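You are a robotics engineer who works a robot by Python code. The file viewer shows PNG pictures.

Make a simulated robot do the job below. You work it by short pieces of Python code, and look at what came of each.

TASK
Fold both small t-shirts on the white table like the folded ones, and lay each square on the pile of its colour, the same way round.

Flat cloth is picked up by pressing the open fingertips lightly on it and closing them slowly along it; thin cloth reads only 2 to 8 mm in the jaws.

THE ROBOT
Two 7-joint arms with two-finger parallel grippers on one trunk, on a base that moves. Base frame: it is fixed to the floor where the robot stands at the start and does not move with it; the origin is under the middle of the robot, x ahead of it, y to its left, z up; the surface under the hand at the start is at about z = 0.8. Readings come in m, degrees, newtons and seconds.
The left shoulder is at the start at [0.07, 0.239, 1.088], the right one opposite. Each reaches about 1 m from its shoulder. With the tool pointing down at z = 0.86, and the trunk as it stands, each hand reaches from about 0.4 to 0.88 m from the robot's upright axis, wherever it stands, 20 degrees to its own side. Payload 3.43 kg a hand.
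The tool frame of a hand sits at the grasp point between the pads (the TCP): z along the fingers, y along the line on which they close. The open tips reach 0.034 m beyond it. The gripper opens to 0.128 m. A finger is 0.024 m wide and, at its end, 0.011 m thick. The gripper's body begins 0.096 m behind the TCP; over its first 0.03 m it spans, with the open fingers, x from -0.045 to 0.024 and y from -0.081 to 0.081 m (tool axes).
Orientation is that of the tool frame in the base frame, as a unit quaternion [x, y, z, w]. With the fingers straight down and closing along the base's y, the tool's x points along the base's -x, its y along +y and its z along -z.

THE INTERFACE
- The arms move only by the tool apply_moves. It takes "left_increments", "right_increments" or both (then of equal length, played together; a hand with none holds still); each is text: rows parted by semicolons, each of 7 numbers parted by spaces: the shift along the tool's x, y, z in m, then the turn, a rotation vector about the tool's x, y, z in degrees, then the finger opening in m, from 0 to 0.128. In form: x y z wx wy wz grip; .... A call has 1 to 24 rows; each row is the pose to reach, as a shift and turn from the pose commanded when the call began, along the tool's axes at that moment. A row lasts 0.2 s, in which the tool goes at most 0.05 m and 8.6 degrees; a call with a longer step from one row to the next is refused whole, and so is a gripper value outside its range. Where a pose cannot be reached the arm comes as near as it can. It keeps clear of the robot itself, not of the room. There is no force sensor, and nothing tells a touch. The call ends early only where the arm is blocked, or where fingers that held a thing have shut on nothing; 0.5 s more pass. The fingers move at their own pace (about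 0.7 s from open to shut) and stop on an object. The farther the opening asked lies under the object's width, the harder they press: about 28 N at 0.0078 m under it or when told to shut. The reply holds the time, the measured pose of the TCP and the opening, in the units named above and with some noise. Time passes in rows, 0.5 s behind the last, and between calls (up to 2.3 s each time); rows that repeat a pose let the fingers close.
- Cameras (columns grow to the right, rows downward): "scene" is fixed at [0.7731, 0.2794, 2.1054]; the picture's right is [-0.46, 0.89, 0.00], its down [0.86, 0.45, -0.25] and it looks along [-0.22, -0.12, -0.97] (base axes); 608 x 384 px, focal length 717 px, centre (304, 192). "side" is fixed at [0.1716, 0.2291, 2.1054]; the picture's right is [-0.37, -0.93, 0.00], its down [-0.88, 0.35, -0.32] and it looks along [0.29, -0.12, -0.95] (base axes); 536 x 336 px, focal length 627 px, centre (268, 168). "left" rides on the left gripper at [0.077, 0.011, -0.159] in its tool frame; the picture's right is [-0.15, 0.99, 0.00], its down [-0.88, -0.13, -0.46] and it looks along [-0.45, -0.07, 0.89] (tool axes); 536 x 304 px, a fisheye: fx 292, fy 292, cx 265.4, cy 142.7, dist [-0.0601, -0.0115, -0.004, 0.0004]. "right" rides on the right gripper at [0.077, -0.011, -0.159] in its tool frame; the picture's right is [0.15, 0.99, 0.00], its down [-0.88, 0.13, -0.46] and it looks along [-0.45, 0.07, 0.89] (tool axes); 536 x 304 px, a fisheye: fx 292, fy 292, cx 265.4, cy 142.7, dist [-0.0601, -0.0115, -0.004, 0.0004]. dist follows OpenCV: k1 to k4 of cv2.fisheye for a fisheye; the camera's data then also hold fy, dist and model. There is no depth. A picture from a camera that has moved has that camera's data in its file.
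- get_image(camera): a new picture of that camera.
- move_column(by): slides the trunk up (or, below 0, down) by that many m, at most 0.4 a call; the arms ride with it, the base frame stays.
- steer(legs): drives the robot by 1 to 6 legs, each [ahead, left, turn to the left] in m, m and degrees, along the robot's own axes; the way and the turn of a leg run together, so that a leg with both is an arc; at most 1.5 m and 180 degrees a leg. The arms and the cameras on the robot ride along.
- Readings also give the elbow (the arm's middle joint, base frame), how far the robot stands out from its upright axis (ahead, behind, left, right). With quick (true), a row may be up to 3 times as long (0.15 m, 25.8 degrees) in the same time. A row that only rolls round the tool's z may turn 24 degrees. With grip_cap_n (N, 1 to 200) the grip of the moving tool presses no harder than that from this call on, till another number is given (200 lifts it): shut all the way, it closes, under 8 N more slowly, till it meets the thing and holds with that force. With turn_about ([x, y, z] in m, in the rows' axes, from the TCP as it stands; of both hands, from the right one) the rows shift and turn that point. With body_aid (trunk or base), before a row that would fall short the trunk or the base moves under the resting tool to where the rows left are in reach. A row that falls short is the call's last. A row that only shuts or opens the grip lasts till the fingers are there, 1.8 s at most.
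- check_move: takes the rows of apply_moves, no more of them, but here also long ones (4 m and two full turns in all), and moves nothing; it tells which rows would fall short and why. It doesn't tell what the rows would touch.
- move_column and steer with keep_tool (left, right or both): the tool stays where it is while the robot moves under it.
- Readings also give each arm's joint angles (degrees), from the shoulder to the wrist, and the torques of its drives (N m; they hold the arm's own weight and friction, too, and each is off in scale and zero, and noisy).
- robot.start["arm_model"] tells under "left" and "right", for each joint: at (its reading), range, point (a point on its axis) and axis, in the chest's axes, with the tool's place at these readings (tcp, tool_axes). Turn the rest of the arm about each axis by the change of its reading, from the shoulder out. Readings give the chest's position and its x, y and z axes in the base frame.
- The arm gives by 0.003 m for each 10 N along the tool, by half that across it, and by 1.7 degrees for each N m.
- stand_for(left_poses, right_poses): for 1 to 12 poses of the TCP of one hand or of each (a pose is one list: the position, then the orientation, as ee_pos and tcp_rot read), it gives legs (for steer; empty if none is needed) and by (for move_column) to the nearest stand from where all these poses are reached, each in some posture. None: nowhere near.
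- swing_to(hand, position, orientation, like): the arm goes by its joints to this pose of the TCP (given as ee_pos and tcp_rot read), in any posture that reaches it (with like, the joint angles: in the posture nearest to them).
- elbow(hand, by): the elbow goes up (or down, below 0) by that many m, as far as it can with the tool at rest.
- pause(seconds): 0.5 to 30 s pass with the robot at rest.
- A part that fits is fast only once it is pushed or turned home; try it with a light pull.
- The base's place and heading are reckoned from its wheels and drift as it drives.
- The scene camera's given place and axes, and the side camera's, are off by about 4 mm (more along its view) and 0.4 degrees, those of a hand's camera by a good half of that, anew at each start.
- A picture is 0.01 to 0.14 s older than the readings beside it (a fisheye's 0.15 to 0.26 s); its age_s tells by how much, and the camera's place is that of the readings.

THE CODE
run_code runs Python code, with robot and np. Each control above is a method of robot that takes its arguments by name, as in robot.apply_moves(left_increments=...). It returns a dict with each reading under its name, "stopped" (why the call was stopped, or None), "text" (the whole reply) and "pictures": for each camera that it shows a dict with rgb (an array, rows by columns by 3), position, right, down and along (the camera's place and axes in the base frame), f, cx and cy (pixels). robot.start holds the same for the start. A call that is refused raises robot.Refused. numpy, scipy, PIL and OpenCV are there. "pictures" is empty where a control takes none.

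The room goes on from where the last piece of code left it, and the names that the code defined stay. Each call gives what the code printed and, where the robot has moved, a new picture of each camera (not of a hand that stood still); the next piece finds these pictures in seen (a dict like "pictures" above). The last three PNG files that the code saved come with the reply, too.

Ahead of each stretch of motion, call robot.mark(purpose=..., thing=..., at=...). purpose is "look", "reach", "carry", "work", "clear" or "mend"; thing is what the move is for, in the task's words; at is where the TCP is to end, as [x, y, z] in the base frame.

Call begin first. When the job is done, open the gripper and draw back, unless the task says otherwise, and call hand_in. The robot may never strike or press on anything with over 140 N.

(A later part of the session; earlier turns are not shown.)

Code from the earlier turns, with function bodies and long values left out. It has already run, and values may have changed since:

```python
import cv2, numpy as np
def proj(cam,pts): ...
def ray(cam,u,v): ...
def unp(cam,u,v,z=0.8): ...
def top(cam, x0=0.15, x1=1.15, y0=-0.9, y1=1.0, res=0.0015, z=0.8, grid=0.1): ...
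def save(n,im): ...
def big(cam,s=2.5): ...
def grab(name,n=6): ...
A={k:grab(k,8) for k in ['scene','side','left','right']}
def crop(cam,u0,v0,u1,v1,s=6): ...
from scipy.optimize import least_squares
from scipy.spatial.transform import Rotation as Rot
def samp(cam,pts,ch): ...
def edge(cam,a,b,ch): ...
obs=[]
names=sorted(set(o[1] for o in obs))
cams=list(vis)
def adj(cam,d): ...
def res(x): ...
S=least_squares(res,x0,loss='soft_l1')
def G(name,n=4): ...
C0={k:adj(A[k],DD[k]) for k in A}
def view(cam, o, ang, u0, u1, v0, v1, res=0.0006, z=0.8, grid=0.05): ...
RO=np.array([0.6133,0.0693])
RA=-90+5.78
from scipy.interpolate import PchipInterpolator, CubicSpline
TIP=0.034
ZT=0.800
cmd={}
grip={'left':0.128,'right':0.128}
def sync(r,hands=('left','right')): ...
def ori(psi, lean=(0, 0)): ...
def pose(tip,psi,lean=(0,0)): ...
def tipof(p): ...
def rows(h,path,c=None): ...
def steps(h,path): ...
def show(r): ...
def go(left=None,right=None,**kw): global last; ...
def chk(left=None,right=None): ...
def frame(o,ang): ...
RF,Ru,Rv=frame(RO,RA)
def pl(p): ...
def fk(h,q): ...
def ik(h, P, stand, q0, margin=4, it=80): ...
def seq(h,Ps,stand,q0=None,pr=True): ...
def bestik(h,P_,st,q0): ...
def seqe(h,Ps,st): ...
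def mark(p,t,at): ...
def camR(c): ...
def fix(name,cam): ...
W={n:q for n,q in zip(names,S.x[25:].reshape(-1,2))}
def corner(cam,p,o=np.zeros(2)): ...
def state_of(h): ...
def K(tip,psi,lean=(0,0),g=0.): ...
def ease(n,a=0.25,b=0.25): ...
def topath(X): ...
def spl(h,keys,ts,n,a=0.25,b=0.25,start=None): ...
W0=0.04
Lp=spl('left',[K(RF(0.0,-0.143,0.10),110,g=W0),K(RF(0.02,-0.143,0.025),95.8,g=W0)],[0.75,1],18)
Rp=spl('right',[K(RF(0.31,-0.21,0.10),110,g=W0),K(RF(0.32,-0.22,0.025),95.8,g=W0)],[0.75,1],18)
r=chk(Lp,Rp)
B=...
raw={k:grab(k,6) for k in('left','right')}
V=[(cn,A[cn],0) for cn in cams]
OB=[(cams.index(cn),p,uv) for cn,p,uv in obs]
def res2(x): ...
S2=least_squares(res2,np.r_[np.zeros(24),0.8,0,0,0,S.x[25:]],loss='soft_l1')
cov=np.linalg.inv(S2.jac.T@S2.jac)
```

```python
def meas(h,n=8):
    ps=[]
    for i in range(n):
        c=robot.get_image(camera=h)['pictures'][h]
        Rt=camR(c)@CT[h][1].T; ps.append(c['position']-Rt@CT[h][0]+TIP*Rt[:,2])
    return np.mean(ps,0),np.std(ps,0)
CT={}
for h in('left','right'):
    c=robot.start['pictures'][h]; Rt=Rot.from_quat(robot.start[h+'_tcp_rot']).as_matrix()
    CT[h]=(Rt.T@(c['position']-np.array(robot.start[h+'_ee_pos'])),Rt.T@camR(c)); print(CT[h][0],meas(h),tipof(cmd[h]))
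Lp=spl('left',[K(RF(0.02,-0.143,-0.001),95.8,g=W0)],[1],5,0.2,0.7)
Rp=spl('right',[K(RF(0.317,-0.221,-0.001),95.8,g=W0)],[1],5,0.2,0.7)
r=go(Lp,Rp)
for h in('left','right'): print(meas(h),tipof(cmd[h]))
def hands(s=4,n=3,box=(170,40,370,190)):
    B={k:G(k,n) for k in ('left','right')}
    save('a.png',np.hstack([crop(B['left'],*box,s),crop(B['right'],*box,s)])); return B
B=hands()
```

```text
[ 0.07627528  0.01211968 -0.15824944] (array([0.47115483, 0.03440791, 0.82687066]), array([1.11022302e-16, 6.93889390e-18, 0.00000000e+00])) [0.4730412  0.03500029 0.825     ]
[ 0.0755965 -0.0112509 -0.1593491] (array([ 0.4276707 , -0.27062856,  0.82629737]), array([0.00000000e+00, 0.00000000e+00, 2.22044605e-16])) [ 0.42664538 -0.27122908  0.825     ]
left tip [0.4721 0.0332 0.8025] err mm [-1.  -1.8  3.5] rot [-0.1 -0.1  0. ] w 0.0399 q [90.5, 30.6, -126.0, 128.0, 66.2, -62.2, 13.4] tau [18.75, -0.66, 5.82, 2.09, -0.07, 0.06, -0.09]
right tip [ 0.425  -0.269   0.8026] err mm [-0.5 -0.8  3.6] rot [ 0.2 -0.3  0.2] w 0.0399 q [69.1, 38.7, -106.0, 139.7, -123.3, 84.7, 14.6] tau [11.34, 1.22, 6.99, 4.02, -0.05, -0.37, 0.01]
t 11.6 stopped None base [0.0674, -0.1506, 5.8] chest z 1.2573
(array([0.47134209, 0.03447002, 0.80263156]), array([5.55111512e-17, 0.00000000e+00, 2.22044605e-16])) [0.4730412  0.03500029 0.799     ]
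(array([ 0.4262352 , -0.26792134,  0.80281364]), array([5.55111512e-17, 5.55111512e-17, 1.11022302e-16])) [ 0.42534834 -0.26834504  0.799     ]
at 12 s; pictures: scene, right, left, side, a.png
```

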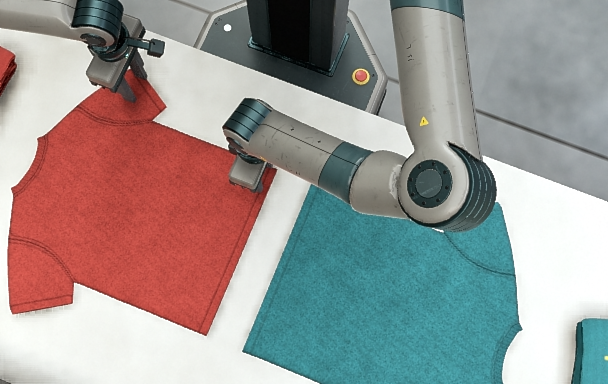

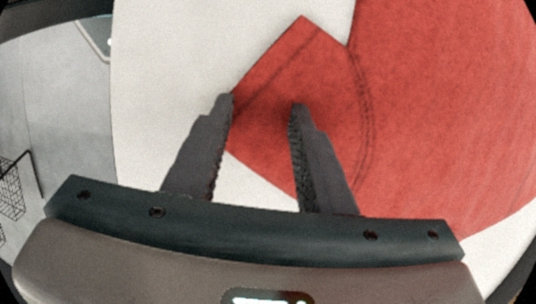

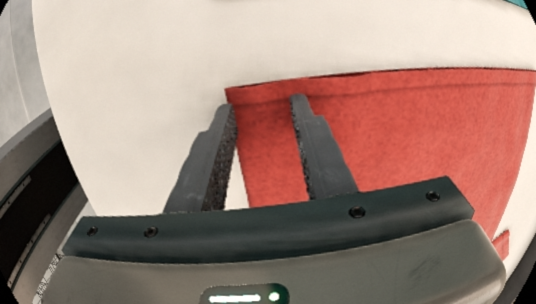

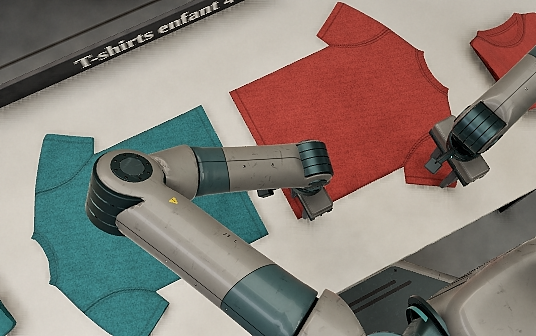

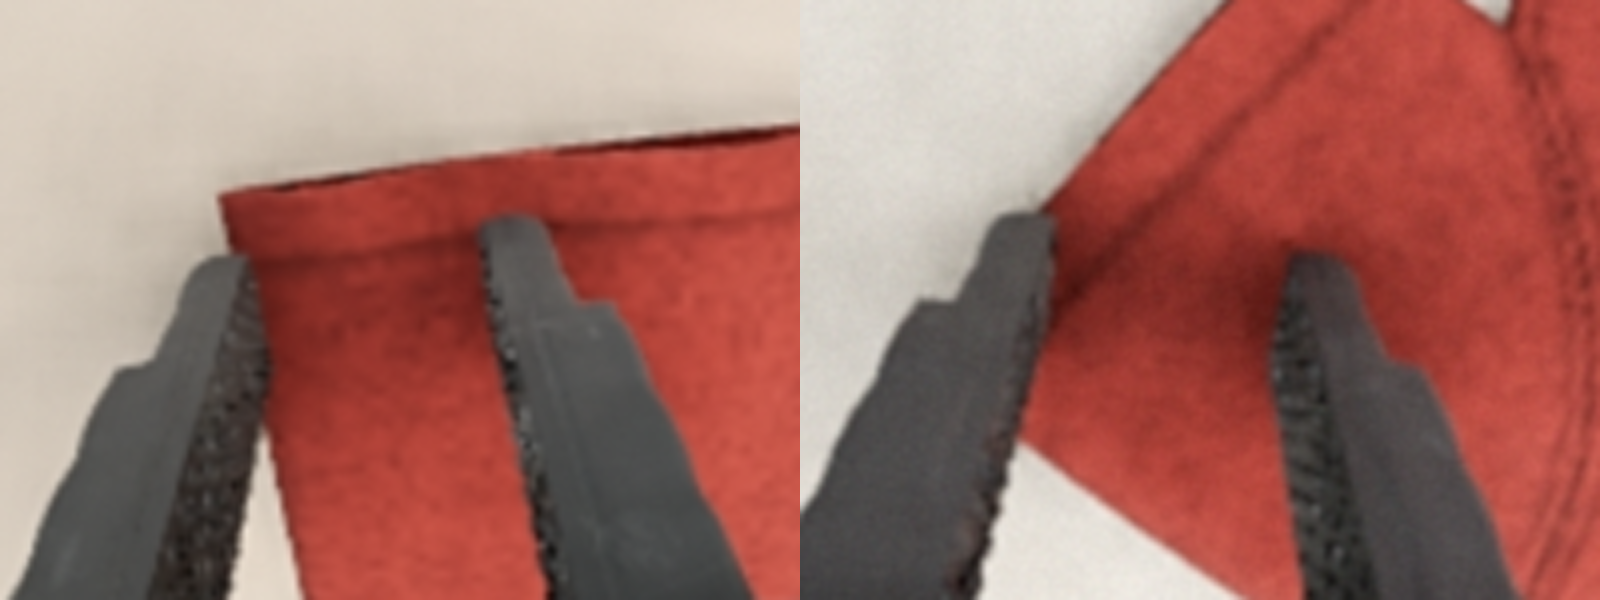

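```python
def closing(h,shift,n=7,w1=0.0,wend=0.006,dz=0):
    s=state_of(h); w=s[6]; X=[]
    for i in range(1,n+1):
        x=s.copy(); g=w+(w1-w)*i/n; x[6]=g; f=min(1,(w-g)/(w-wend)); x[:2]+=np.array(shift)*f*(w-wend)/2; x[2]+=dz*f; X.append(x)
    X.append(X[-1]); return topath(X)
mark('work','red t-shirt',RF(0.317,-0.204,TIP))
r=go(closing('left',Rv),closing('right',Rv))
B=hands()
```

```text
left tip [0.4877 0.0347 0.8023] err mm [-2.4 -2.   3.3] rot [-0.1 -0.1 -0.2] w 0.0056 q [91.0, 30.5, -125.6, 125.4, 68.3, -61.4, 10.2] tau [19.78, -0.39, 6.17, 0.98, -0.39, -0.08, -0.03]
right tip [ 0.442  -0.2669  0.8026] err mm [-0.1 -0.4  3.6] rot [0.2 0.3 0. ] w 0.0039 q [70.0, 39.1, -105.0, 137.0, -121.0, 83.2, 11.6] tau [12.04, 2.16, 7.48, 3.66, -0.38, 0.05, 0.01]
t 18.4 stopped None base [0.0674, -0.1506, 5.8] chest z 1.2571
at 18 s; pictures: scene, right, left, side, a.png
```

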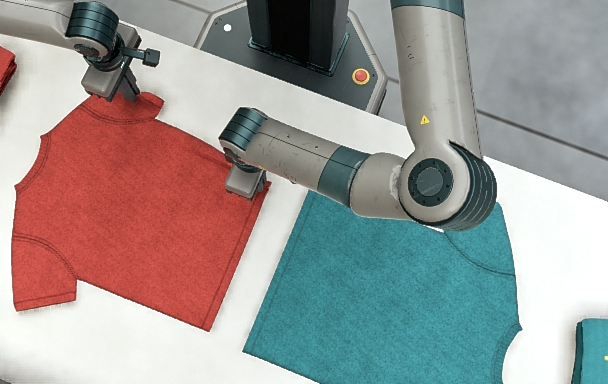

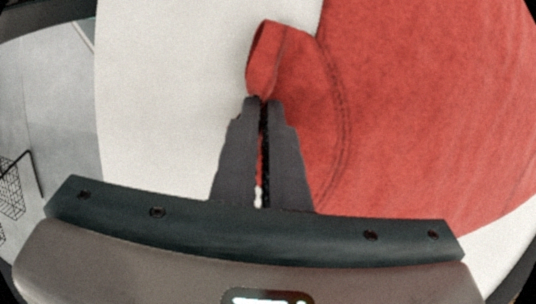

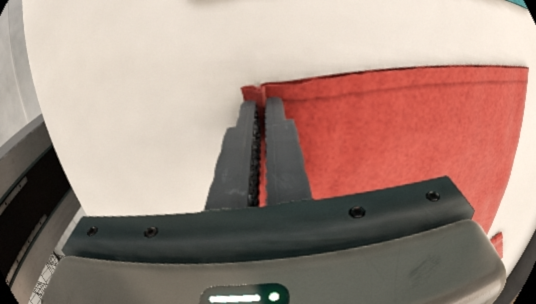

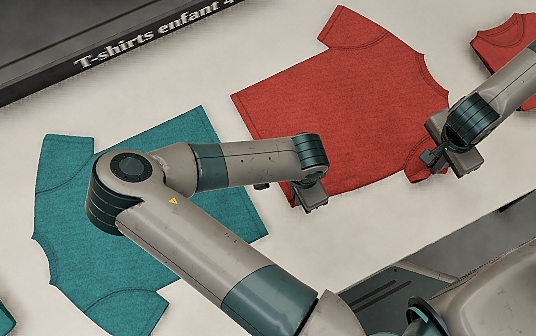

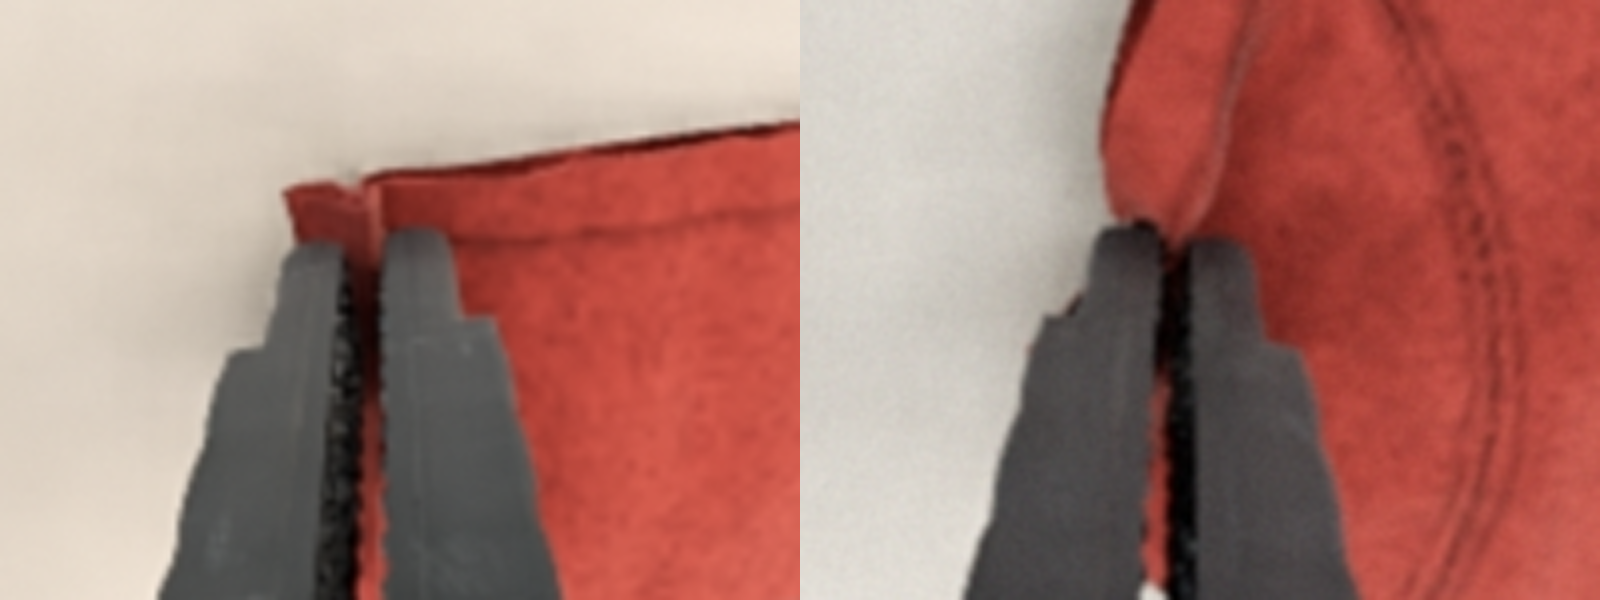

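```python
def both(o,ang,res=0.0008,u0=-0.04,u1=0.5,v=0.29,n=4,z=0.803,name='b.png'):
    global Cs
    Cs={k:G(k,n) for k in('scene','side')}
    save(name,np.hstack([view(Cs[k],o,ang,u0,u1,-v,v,res,z=z) for k in Cs]))
both(RO,RA)
for cn in('scene','side'):
    for p in('Rhf','Raf','Rlf'):
        d=corner(Cs[cn],p,np.array([-0.005,0]))-corner(C0[cn],p); print(cn,p,round(d@Ru,4),round(d@Rv,4))
```

```text
scene Rhf -0.002 -0.0083
scene Raf -0.0026 -0.0075
scene Rlf -0.0034 -0.0073
side Rhf -0.002 -0.0078
side Raf -0.0024 -0.0068
side Rlf -0.0033 -0.0077
at 18 s; pictures: b.png
```

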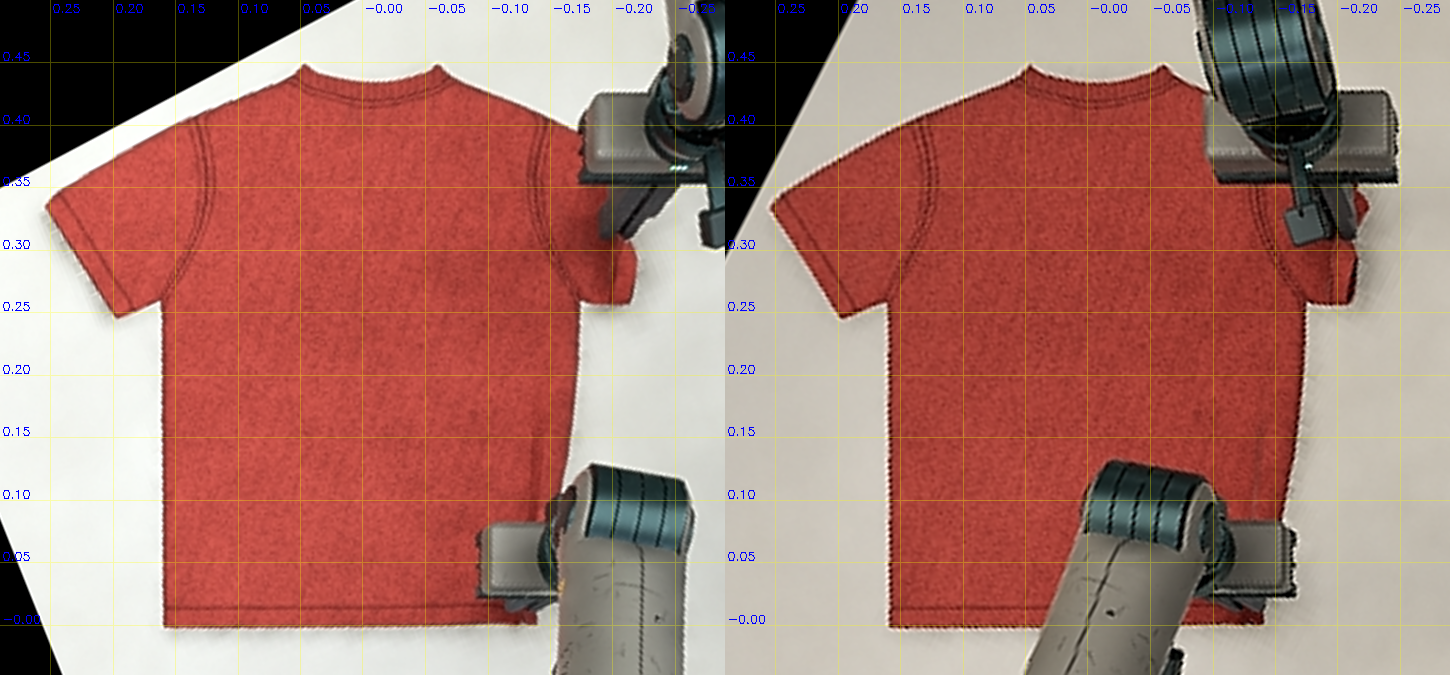

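```python
RO1=RO-0.004*Ru-0.010*Rv; RF1,_,_=frame(RO1,RA)
def uvh(h,o=None,ang=None):
    o=RO1 if o is None else o; ang=RA if ang is None else ang
    F,eu,ev=frame(o,ang); t=tipof(cmd[h]); return np.array([(t[:2]-o)@eu,(t[:2]-o)@ev,t[2]-ZT])
# take up the steady offset between told and commanded poses
cmd['left']=(cmd['left'][0]+np.array([-0.001,-0.0018,0.0016]),cmd['left'][1]); cmd['right']=(cmd['right'][0]+np.array([-0.0004,-0.0007,0.0012]),cmd['right'][1])
print(uvh('left'),uvh('right'))
uL,uR=uvh('left')[0],uvh('right')[0]
ts=[0.25,0.5,0.75,1]
Lk=[K(RF1(uL,-0.108,0.022),95.8,Rv*3),K(RF1(uL,-0.088,0.038),95.8,Rv*14),K(RF1(uL,-0.068,0.030),95.8,Rv*27),K(RF1(uL,-0.060,0.017),95.8,Rv*36)]
Rk=[K(RF1(uR,-0.160,0.055),95.8,Rv*3),K(RF1(uR,-0.092,0.088),95.8,Rv*13),K(RF1(uR,-0.022,0.060),95.8,Rv*24),K(RF1(uR,0.016,0.017),95.8,Rv*32)]
Lp=spl('left',Lk,ts,15); Rp=spl('right',Rk,ts,15)
print(steps('left',Lp),steps('right',Rp))
r=chk(Lp+topath([K(RF1(uL,0.0,0.03),95.8,Rv*36)]),Rp+topath([K(RF1(uR,0.065,0.03),95.8,Rv*25)]))
if 'every row' in r['text']:
    mark('work','red t-shirt',Rp[-1][0][0]); go(Lp,Rp); B=hands(3,3,(130,10,400,200)); both(RO1,RA)
```

```text
[ 0.02569014 -0.11717619  0.0006    ] [ 3.21656158e-01 -1.94468463e-01  2.00000000e-04]
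(np.float64(0.010830991653396226), np.float64(4.458769456071721)) (np.float64(0.02840557796107071), np.float64(3.803521127384812))
every row is in reach
left tip [0.546  0.0408 0.8173] err mm [0.1 0.1 0.4] rot [-0.  -0.2 -0.2] w 0.0053 q [84.7, 23.1, -117.0, 81.8, 119.7, -81.5, -40.3] tau [25.76, -0.52, 7.63, -0.02, 0.38, -0.44, -0.02]
right tip [ 0.6517 -0.2464  0.8171] err mm [ 0.2 -0.5  0.3] rot [ 0.3 -0.4 -0.1] w 0.0037 q [75.2, 21.8, -96.4, 67.2, -75.7, 95.6, -45.0] tau [19.79, 0.69, 10.47, 1.85, 0.33, 0.2, 0.06]
t 22.0 stopped None base [0.0674, -0.1506, 5.8] chest z 1.2575
at 22 s; pictures: scene, right, left, side, a.png, b.png
```

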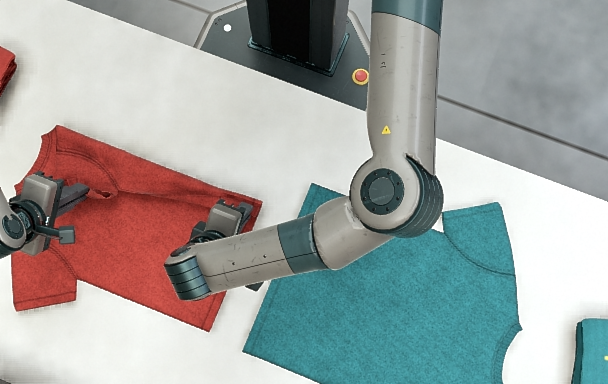

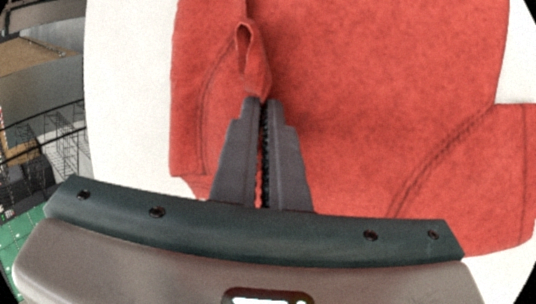

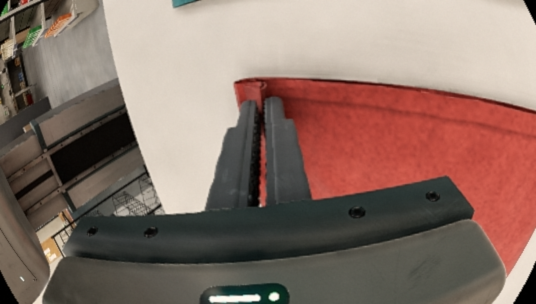

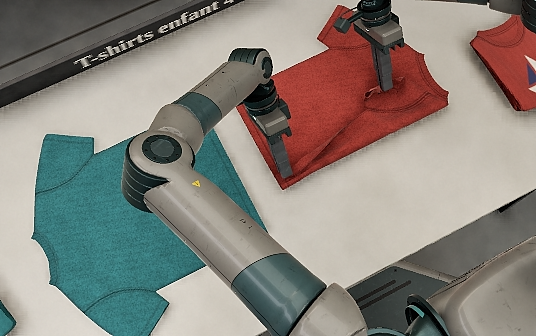

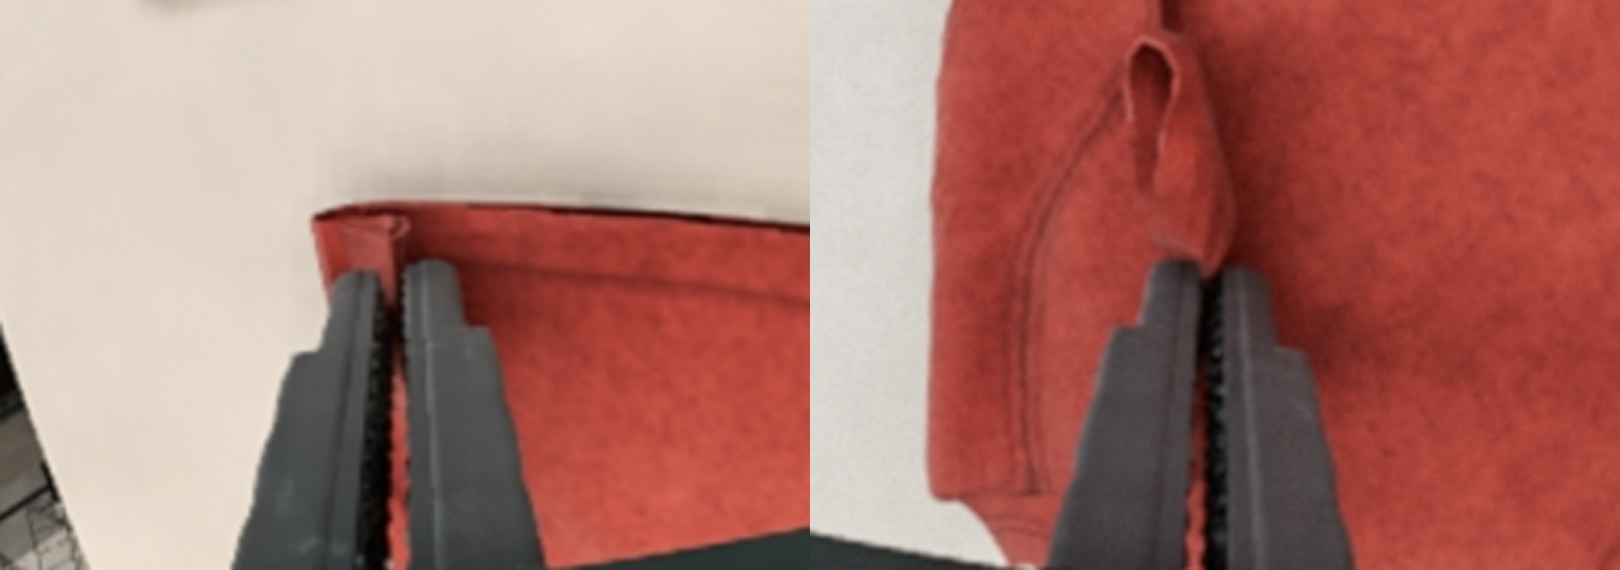

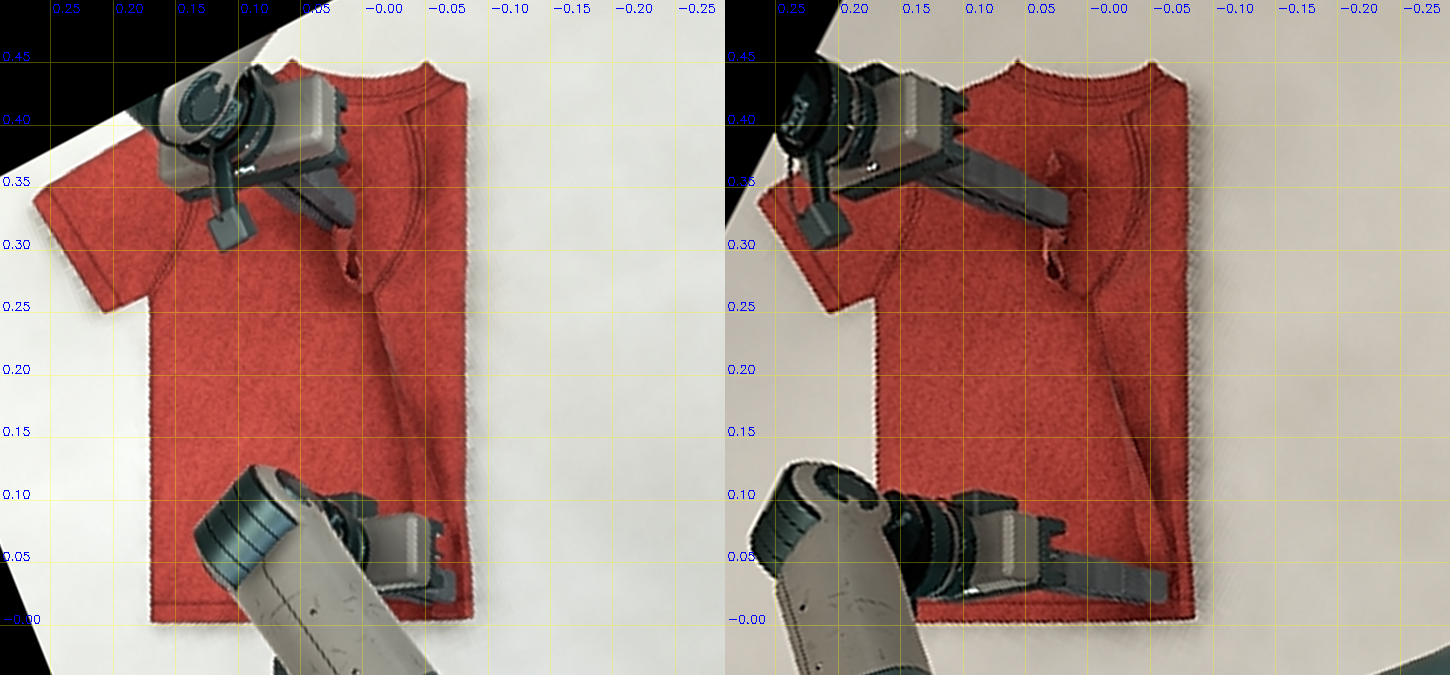

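```python
def release(h,dirv,w=0.034,out=0.055,n=9,lean_end=None,back=0.004,rise=0.012):
    s=state_of(h); l=np.radians(np.linalg.norm(s[4:6])); d=np.r_[dirv,0]
    upv=-d*np.cos(l)+np.array([0,0,1])*np.sin(l)
    k1=s.copy(); k1[6]=w; k1[:3]+=upv*(w-0.005)/2-d*back-np.array([0,0,0.003])
    k2=k1.copy(); k2[:3]+=d*out*0.7; 
    k3=k2.copy(); k3[:3]+=d*out*0.3+np.array([0,0,rise])
    if lean_end is not None:
        k2[4:6]=np.array(dirv)*(lean_end*0.7+0.3*np.degrees(l)); k3[4:6]=np.array(dirv)*lean_end
    return spl(h,[k1,k2,k3],[0.35,0.8,1],n,0.1,0.2)
Lp=release('left',Rv,out=0.075,n=10,lean_end=20); Rp=release('right',Rv,out=0.085,n=10,lean_end=18)
print([tipof(p).round(3) for p,g in Lp],steps('left',Lp),steps('right',Rp))
r=chk(Lp,Rp)
if 'every row' in r['text']:
    mark('clear','red t-shirt',Rp[-1][0][0]); go(Lp,Rp); B=hands(3,3,(100,0,370,200)); both(RO1,RA)
```

```text
[array([0.539, 0.04 , 0.819]), array([0.533, 0.039, 0.821]), array([0.53 , 0.039, 0.822]), array([0.532, 0.039, 0.823]), array([0.542, 0.04 , 0.823]), array([0.559, 0.042, 0.823]), array([0.575, 0.044, 0.823]), array([0.589, 0.045, 0.824]), array([0.6  , 0.046, 0.831]), array([0.605, 0.047, 0.835])] (np.float64(0.015049398200154532), np.float64(3.605985181957839)) (np.float64(0.017479229891250246), np.float64(3.155237034213107))
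every row is in reach
left tip [0.6049 0.0471 0.8345] err mm [0.  0.5 0. ] rot [-0.2 -0.1 -0.3] w 0.0332 q [90.0, 24.7, -117.9, 87.2, 109.7, -72.3, -35.1] tau [26.35, 0.65, 8.36, -0.52, 0.24, -0.18, -0.05]
right tip [ 0.7197 -0.2385  0.8345] err mm [0.2 0.8 0.8] rot [0.  0.3 0.1] w 0.0326 q [78.7, 21.7, -96.6, 67.1, -82.7, 88.5, -45.2] tau [20.71, 0.89, 10.87, 1.54, 0.23, 0.1, 0.05]
t 24.8 stopped None base [0.0674, -0.1506, 5.8] chest z 1.2633
at 25 s; pictures: scene, right, left, side, a.png, b.png
```

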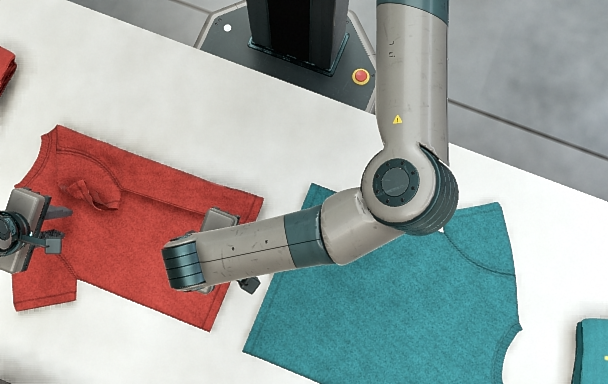

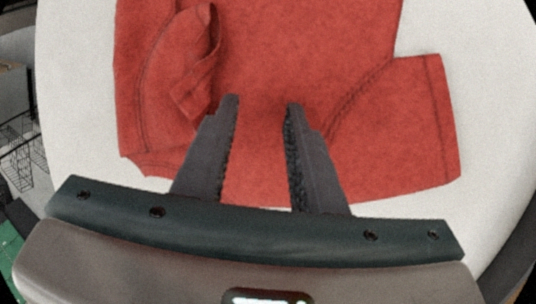

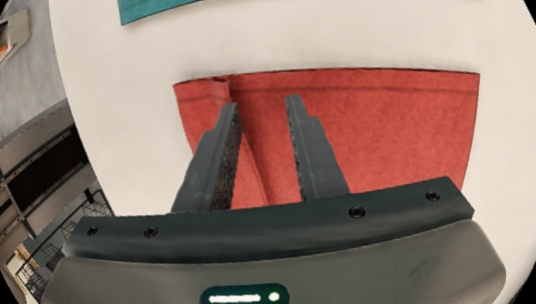

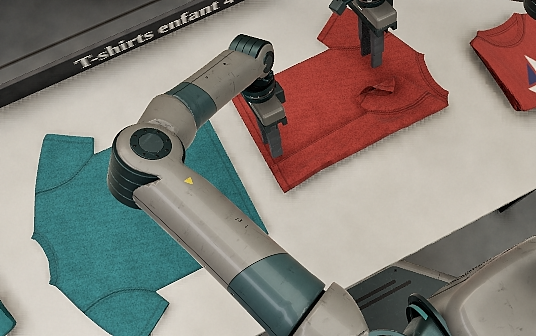

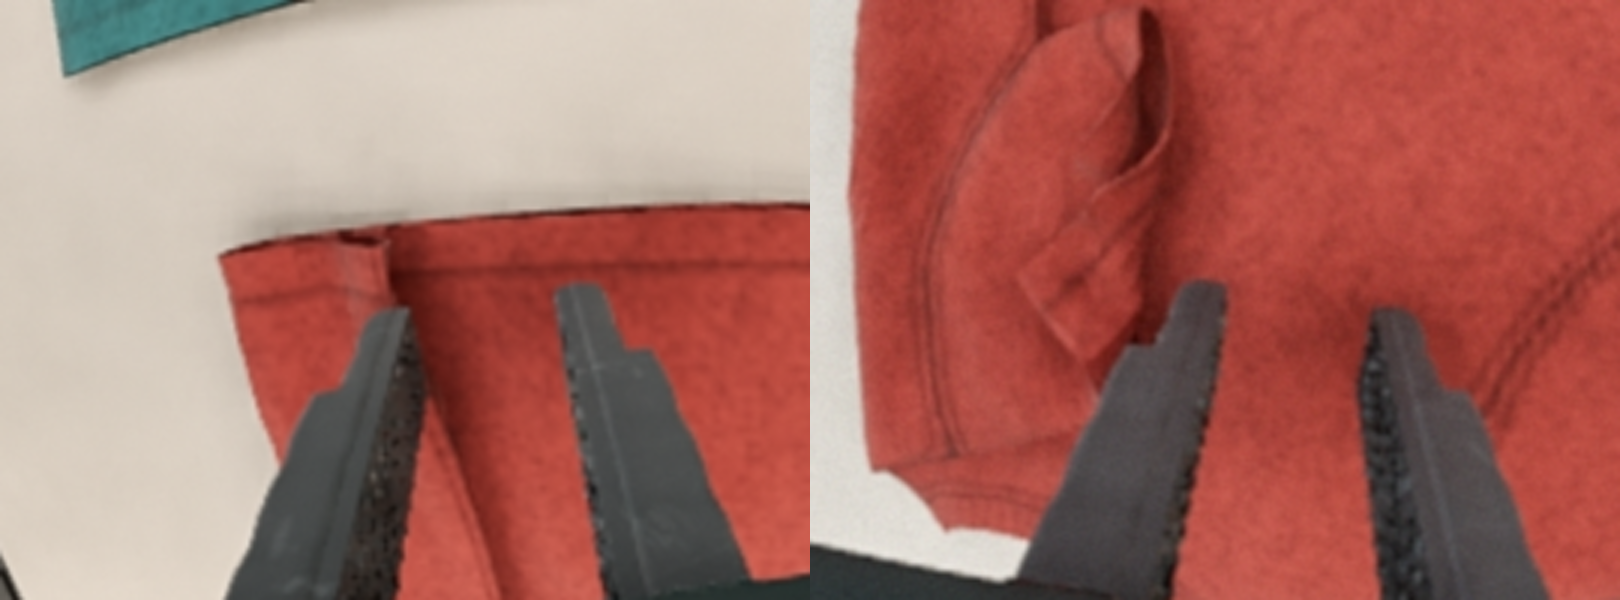

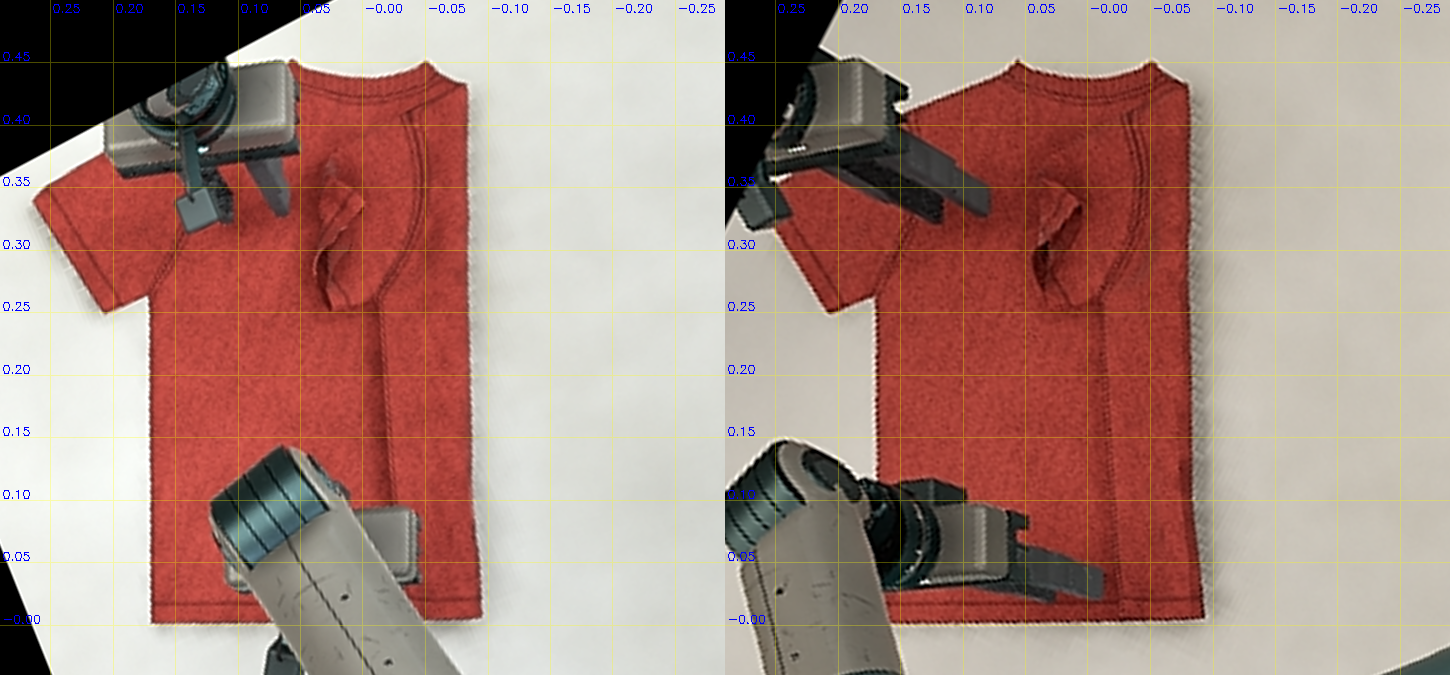

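```python
def tri(rs):
    M=np.zeros((3,3)); b=np.zeros(3)
    for p,d in rs:
        Q=np.eye(3)-np.outer(d,d); M+=Q; b+=Q@p
    return np.linalg.solve(M,b)
def rayto(cam,P_): d=np.array(P_)-cam['position']; return cam['position'],d/np.linalg.norm(d)
def loc(P_,o,ang):
    F,eu,ev=frame(o,ang); return np.array([(P_[:2]-o)@eu,(P_[:2]-o)@ev,P_[2]-ZT]).round(4)
dr=np.array([-0.003,0.002,0])
X=tri([rayto(Cs['scene'],RF1(0.336,-0.0004,0.003)),rayto(Cs['side'],RF1(0.3376,0.0044,0.003)),(B['right']['position']-dr,ray(B['right'],169.3,89.3))]); print(loc(X,RO1,RA))
B={k:G(k,8) for k in('left','right')}
save('a.png',np.hstack([crop(B['right'],105,0,265,170,5),crop(B['left'],160,50,300,220,5)]))
save('b.png',np.hstack([view(c,RO1,RA,0.22,0.46,-0.1,0.1,0.0004,z=0.808,grid=0.02) for c in(B['right'],Cs['scene'],Cs['side'])]))
```

```text
[ 0.3275 -0.0006  0.024 ]
at 25 s; pictures: a.png, b.png
```

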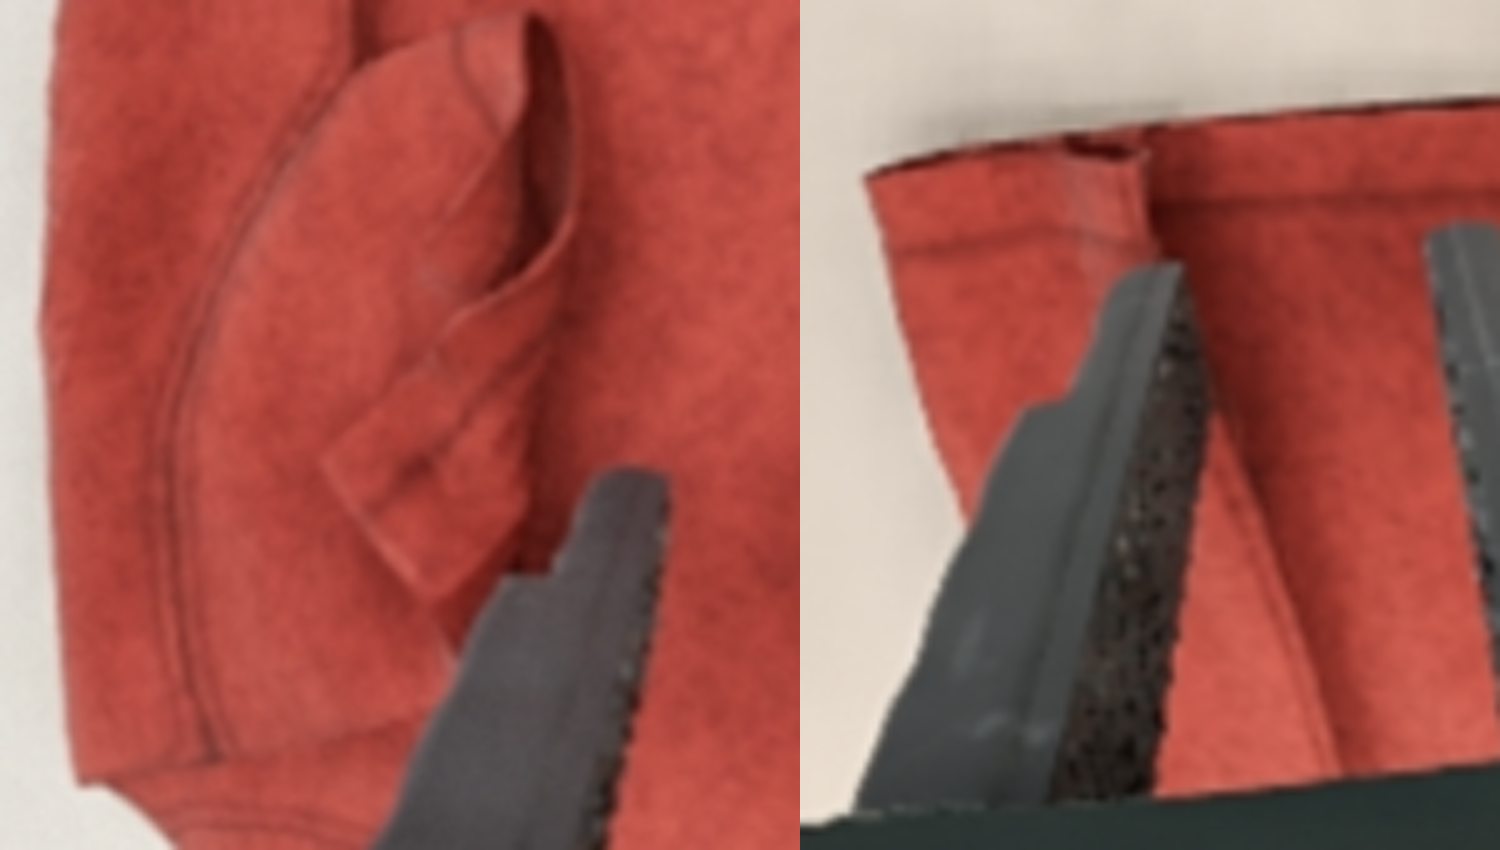

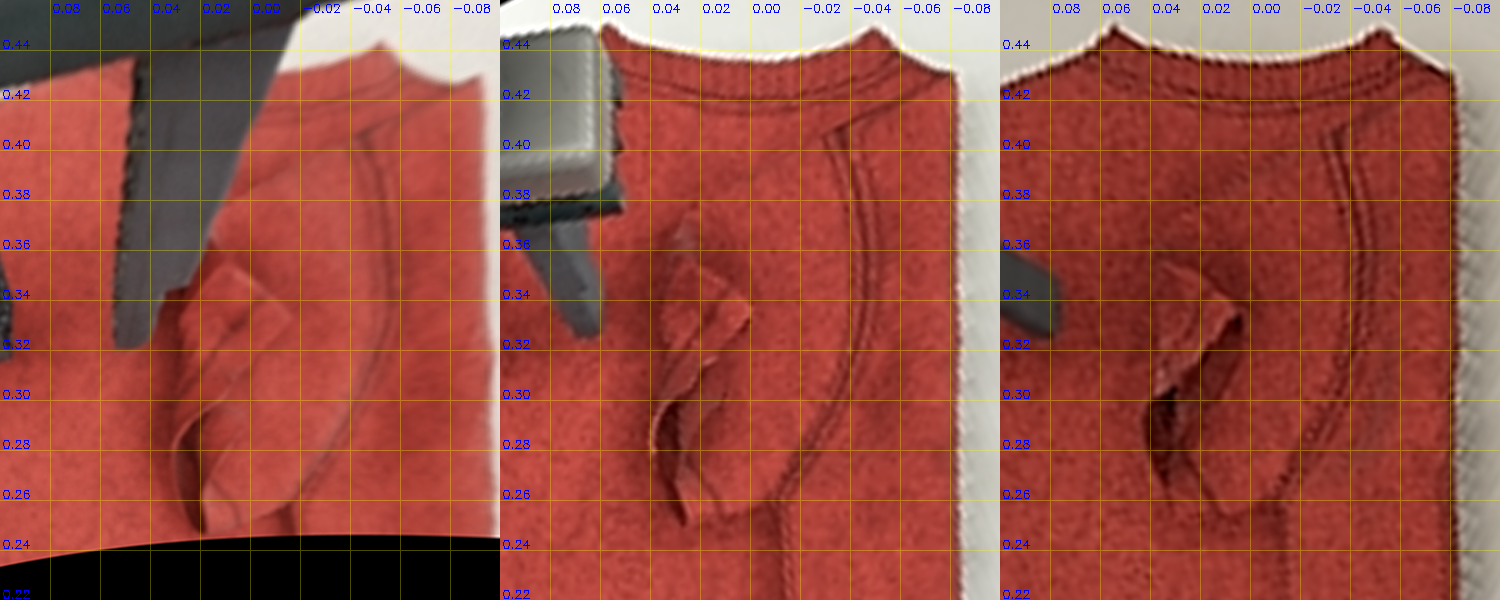

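```python
cL=corner(B['left'],'Rhf',np.array([-0.01,0.002])); print('far hem in robot frame',loc(np.r_[cL,0.8],RO1,RA))
print(uvh('right'),state_of('right'))
Rp=spl('right',[K(RF1(0.326,0.02,0.05),95.8,Rv*18,0.033),K(RF1(0.328,-0.035,0.04),95.8,Rv*18,0.033),K(RF1(0.33,-0.036,0.021),95.8,Rv*18,0.033),K(RF1(0.33,0.0,0.0195),95.8,Rv*17,0.033),K(RF1(0.33,0.06,0.018),95.8,Rv*14,0.033),K(RF1(0.33,0.15,0.032),95.8,Rv*5,0.033),K(RF1(0.329,0.231,0.02),95.8,(0,0),0.033)],[0.13,0.25,0.34,0.47,0.66,0.83,1],21,0.1,0.15)
Lp=spl('left',[K(RF1(0.022,0.08,0.04),95.8,Rv*8,0.033),K(RF1(0.021,0.146,0.02),95.8,(0,0),0.033)],[0.55,1],21)
print(steps('left',Lp),steps('right',Rp))
r=chk(Lp+topath([K(RF1(0.021,0.146,0),95.8)]),Rp+topath([K(RF1(0.329,0.231,0),95.8)]))
if 'every row' in r['text']:
    mark('mend','red t-shirt',Rp[-1][0][0]); go(Lp,Rp); B=hands(3,3,(100,0,370,200)); both(RO1,RA)
    save('c.png',np.hstack([view(B['left'],RO1,RA,-0.06,0.12,0.05,0.25,0.0003,z=0.802,grid=0.02),view(B['right'],RO1,RA,0.2,0.38,0.1,0.3,0.0003,z=0.802,grid=0.02)]))
```

```text
far hem in robot frame [-0.0007  0.1658  0.    ]
[0.32165616 0.0847033  0.03368383] [ 7.19614343e-01 -2.39217874e-01  8.33683829e-01  9.58000000e+01
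  1.79084866e+01  1.81276222e+00  3.40000000e-02]
(np.float64(0.008464745352894838), np.float64(1.301557482403591)) (np.float64(0.028569519594852467), np.float64(3.224845605252577))
every row is in reach
left tip [0.7505 0.0659 0.8202] err mm [ 0.3 -0.2  0.2] rot [ 0.1  0.2 -0.2] w 0.0332 q [89.2, 20.6, -117.5, 73.5, 97.7, -63.3, -38.8] tau [27.64, -0.2, 7.61, -1.65, 0.06, 0.06, -0.09]
right tip [ 0.8661 -0.2319  0.8211] err mm [ 0.1 -0.2  1.1] rot [ 0.2 -0.2 -0.1] w 0.0326 q [78.4, 13.5, -95.1, 45.0, -92.7, 76.1, -57.7] tau [22.18, 0.47, 8.58, 1.05, 0.03, -0.01, 0.03]
t 30.1 stopped None base [0.0674, -0.1506, 5.8] chest z 1.2628
at 30 s; pictures: scene, right, left, side, a.png, b.png, c.png
```

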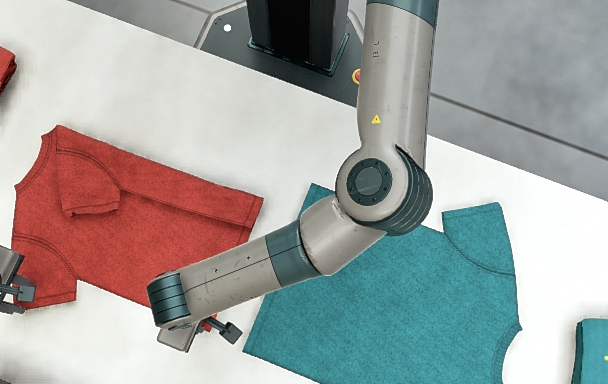

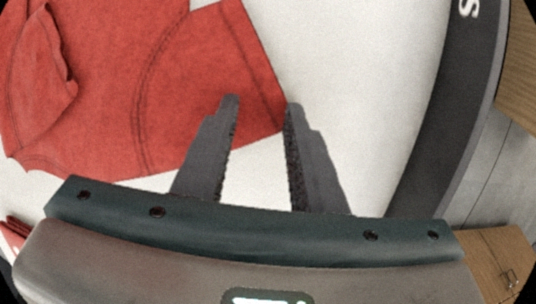

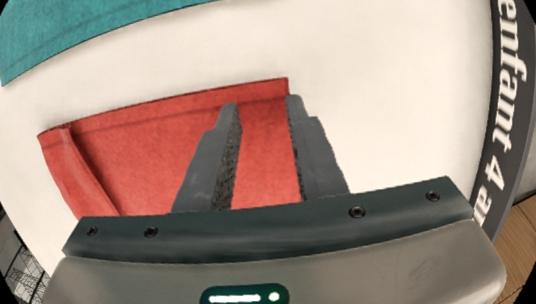

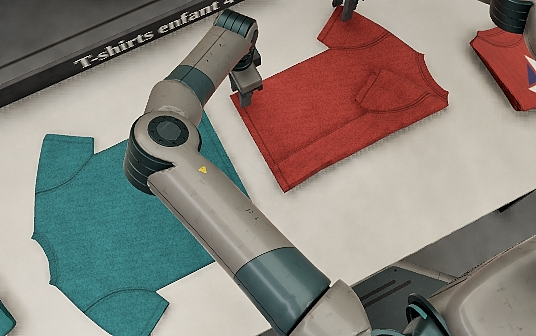

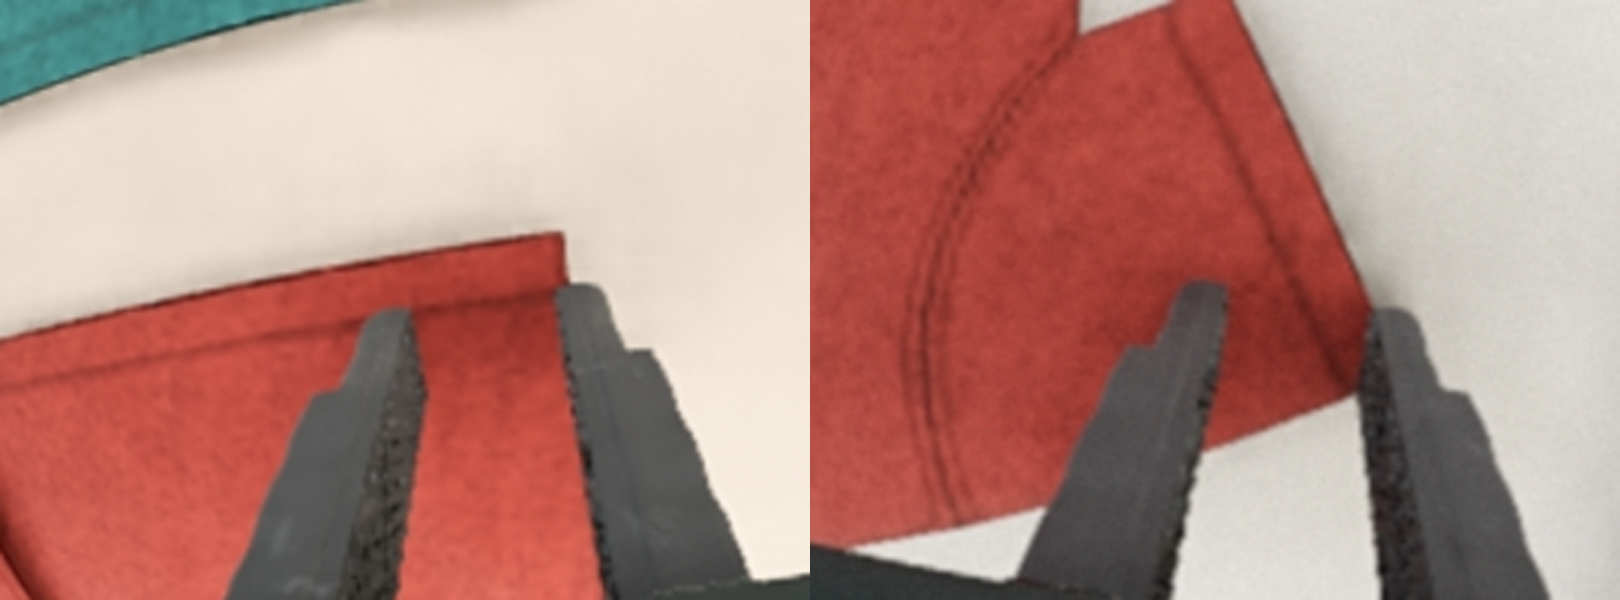

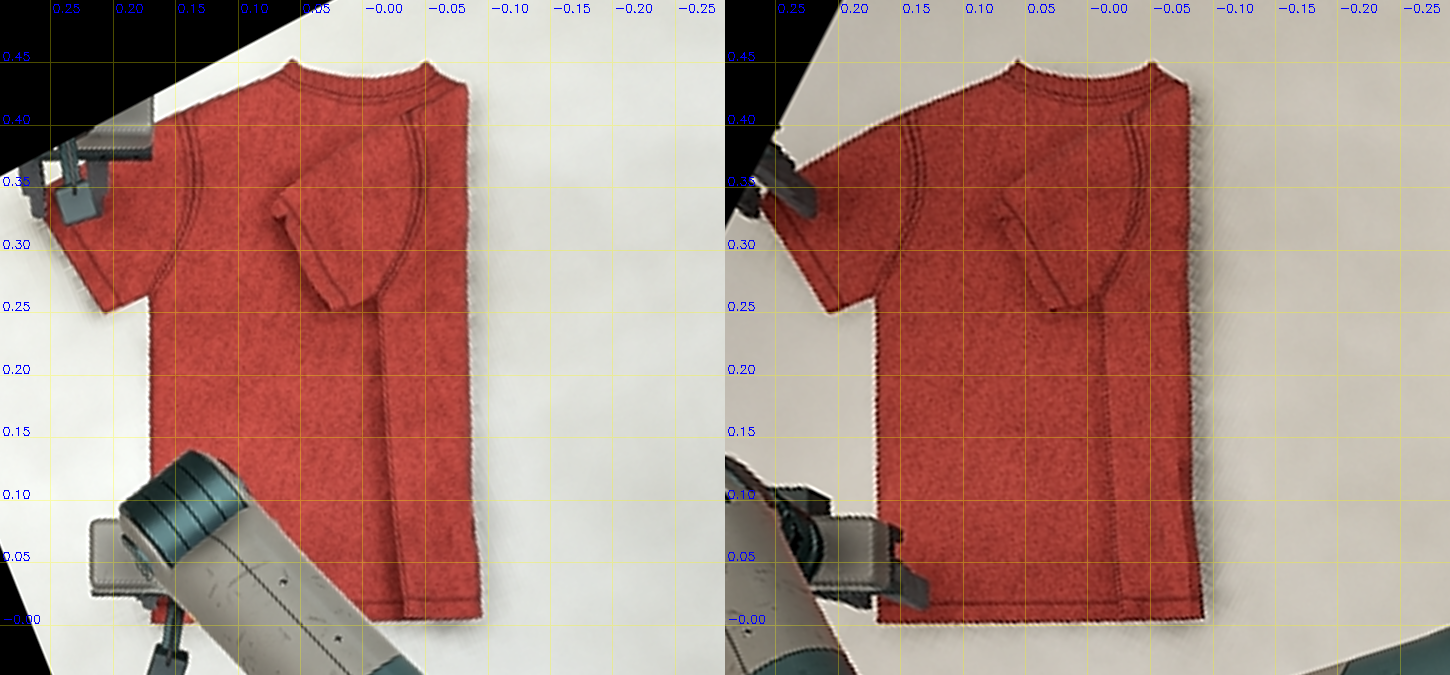

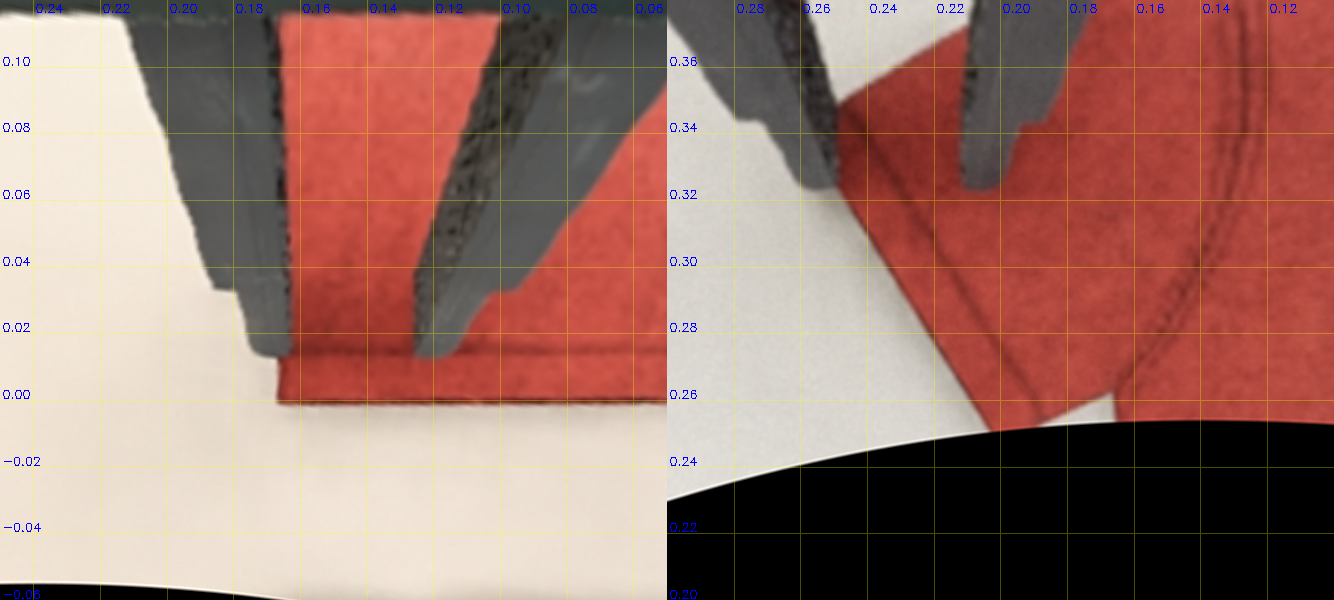

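```python
def pinch(h,key,shift,nd=4,n=6,wend=0.005,lead=1.0):
    p=spl(h,[key],[1],nd,0.2,0.7); s=np.array(key); w=s[6]; X=[]
    for i in range(0,n+1):
        x=s.copy(); g=w*(1-i/n); x[6]=g; f=min(1,(w*(i+lead*0.6)/n)/(w-wend)); x[:2]+=np.array(shift)*f*(w-wend)/2; X.append(x)
    return p+topath(X)
Lp=pinch('left',K(RF1(0.021,0.1445,0.0003),95.8,g=0.033),-Rv); Rp=pinch('right',K(RF1(0.329,0.229,-0.0003),95.8,g=0.033),-Rv)
mark('reach','red t-shirt',Rp[-1][0][0]); r=go(Lp,Rp); B=hands(); both(RO1,RA)
```

```text
left tip [0.7359 0.0637 0.8025] err mm [ 0.9 -0.8  2.2] rot [ 0.  -0.2 -0.3] w 0.0041 q [88.1, 21.1, -118.9, 76.1, 95.5, -60.7, -36.0] tau [24.07, -0.24, 7.1, -1.31, 0.06, -0.02, -0.04]
right tip [ 0.8501 -0.233   0.8029] err mm [-0.2  0.3  3.2] rot [ 0.2 -0.5  0. ] w 0.0027 q [76.9, 15.5, -95.9, 49.9, -94.2, 74.1, -54.4] tau [18.99, 0.17, 7.73, 0.51, 0.0, 0.0, 0.0]
t 32.9 stopped None base [0.0674, -0.1506, 5.8] chest z 1.2656
at 33 s; pictures: scene, right, left, side, a.png, b.png
```

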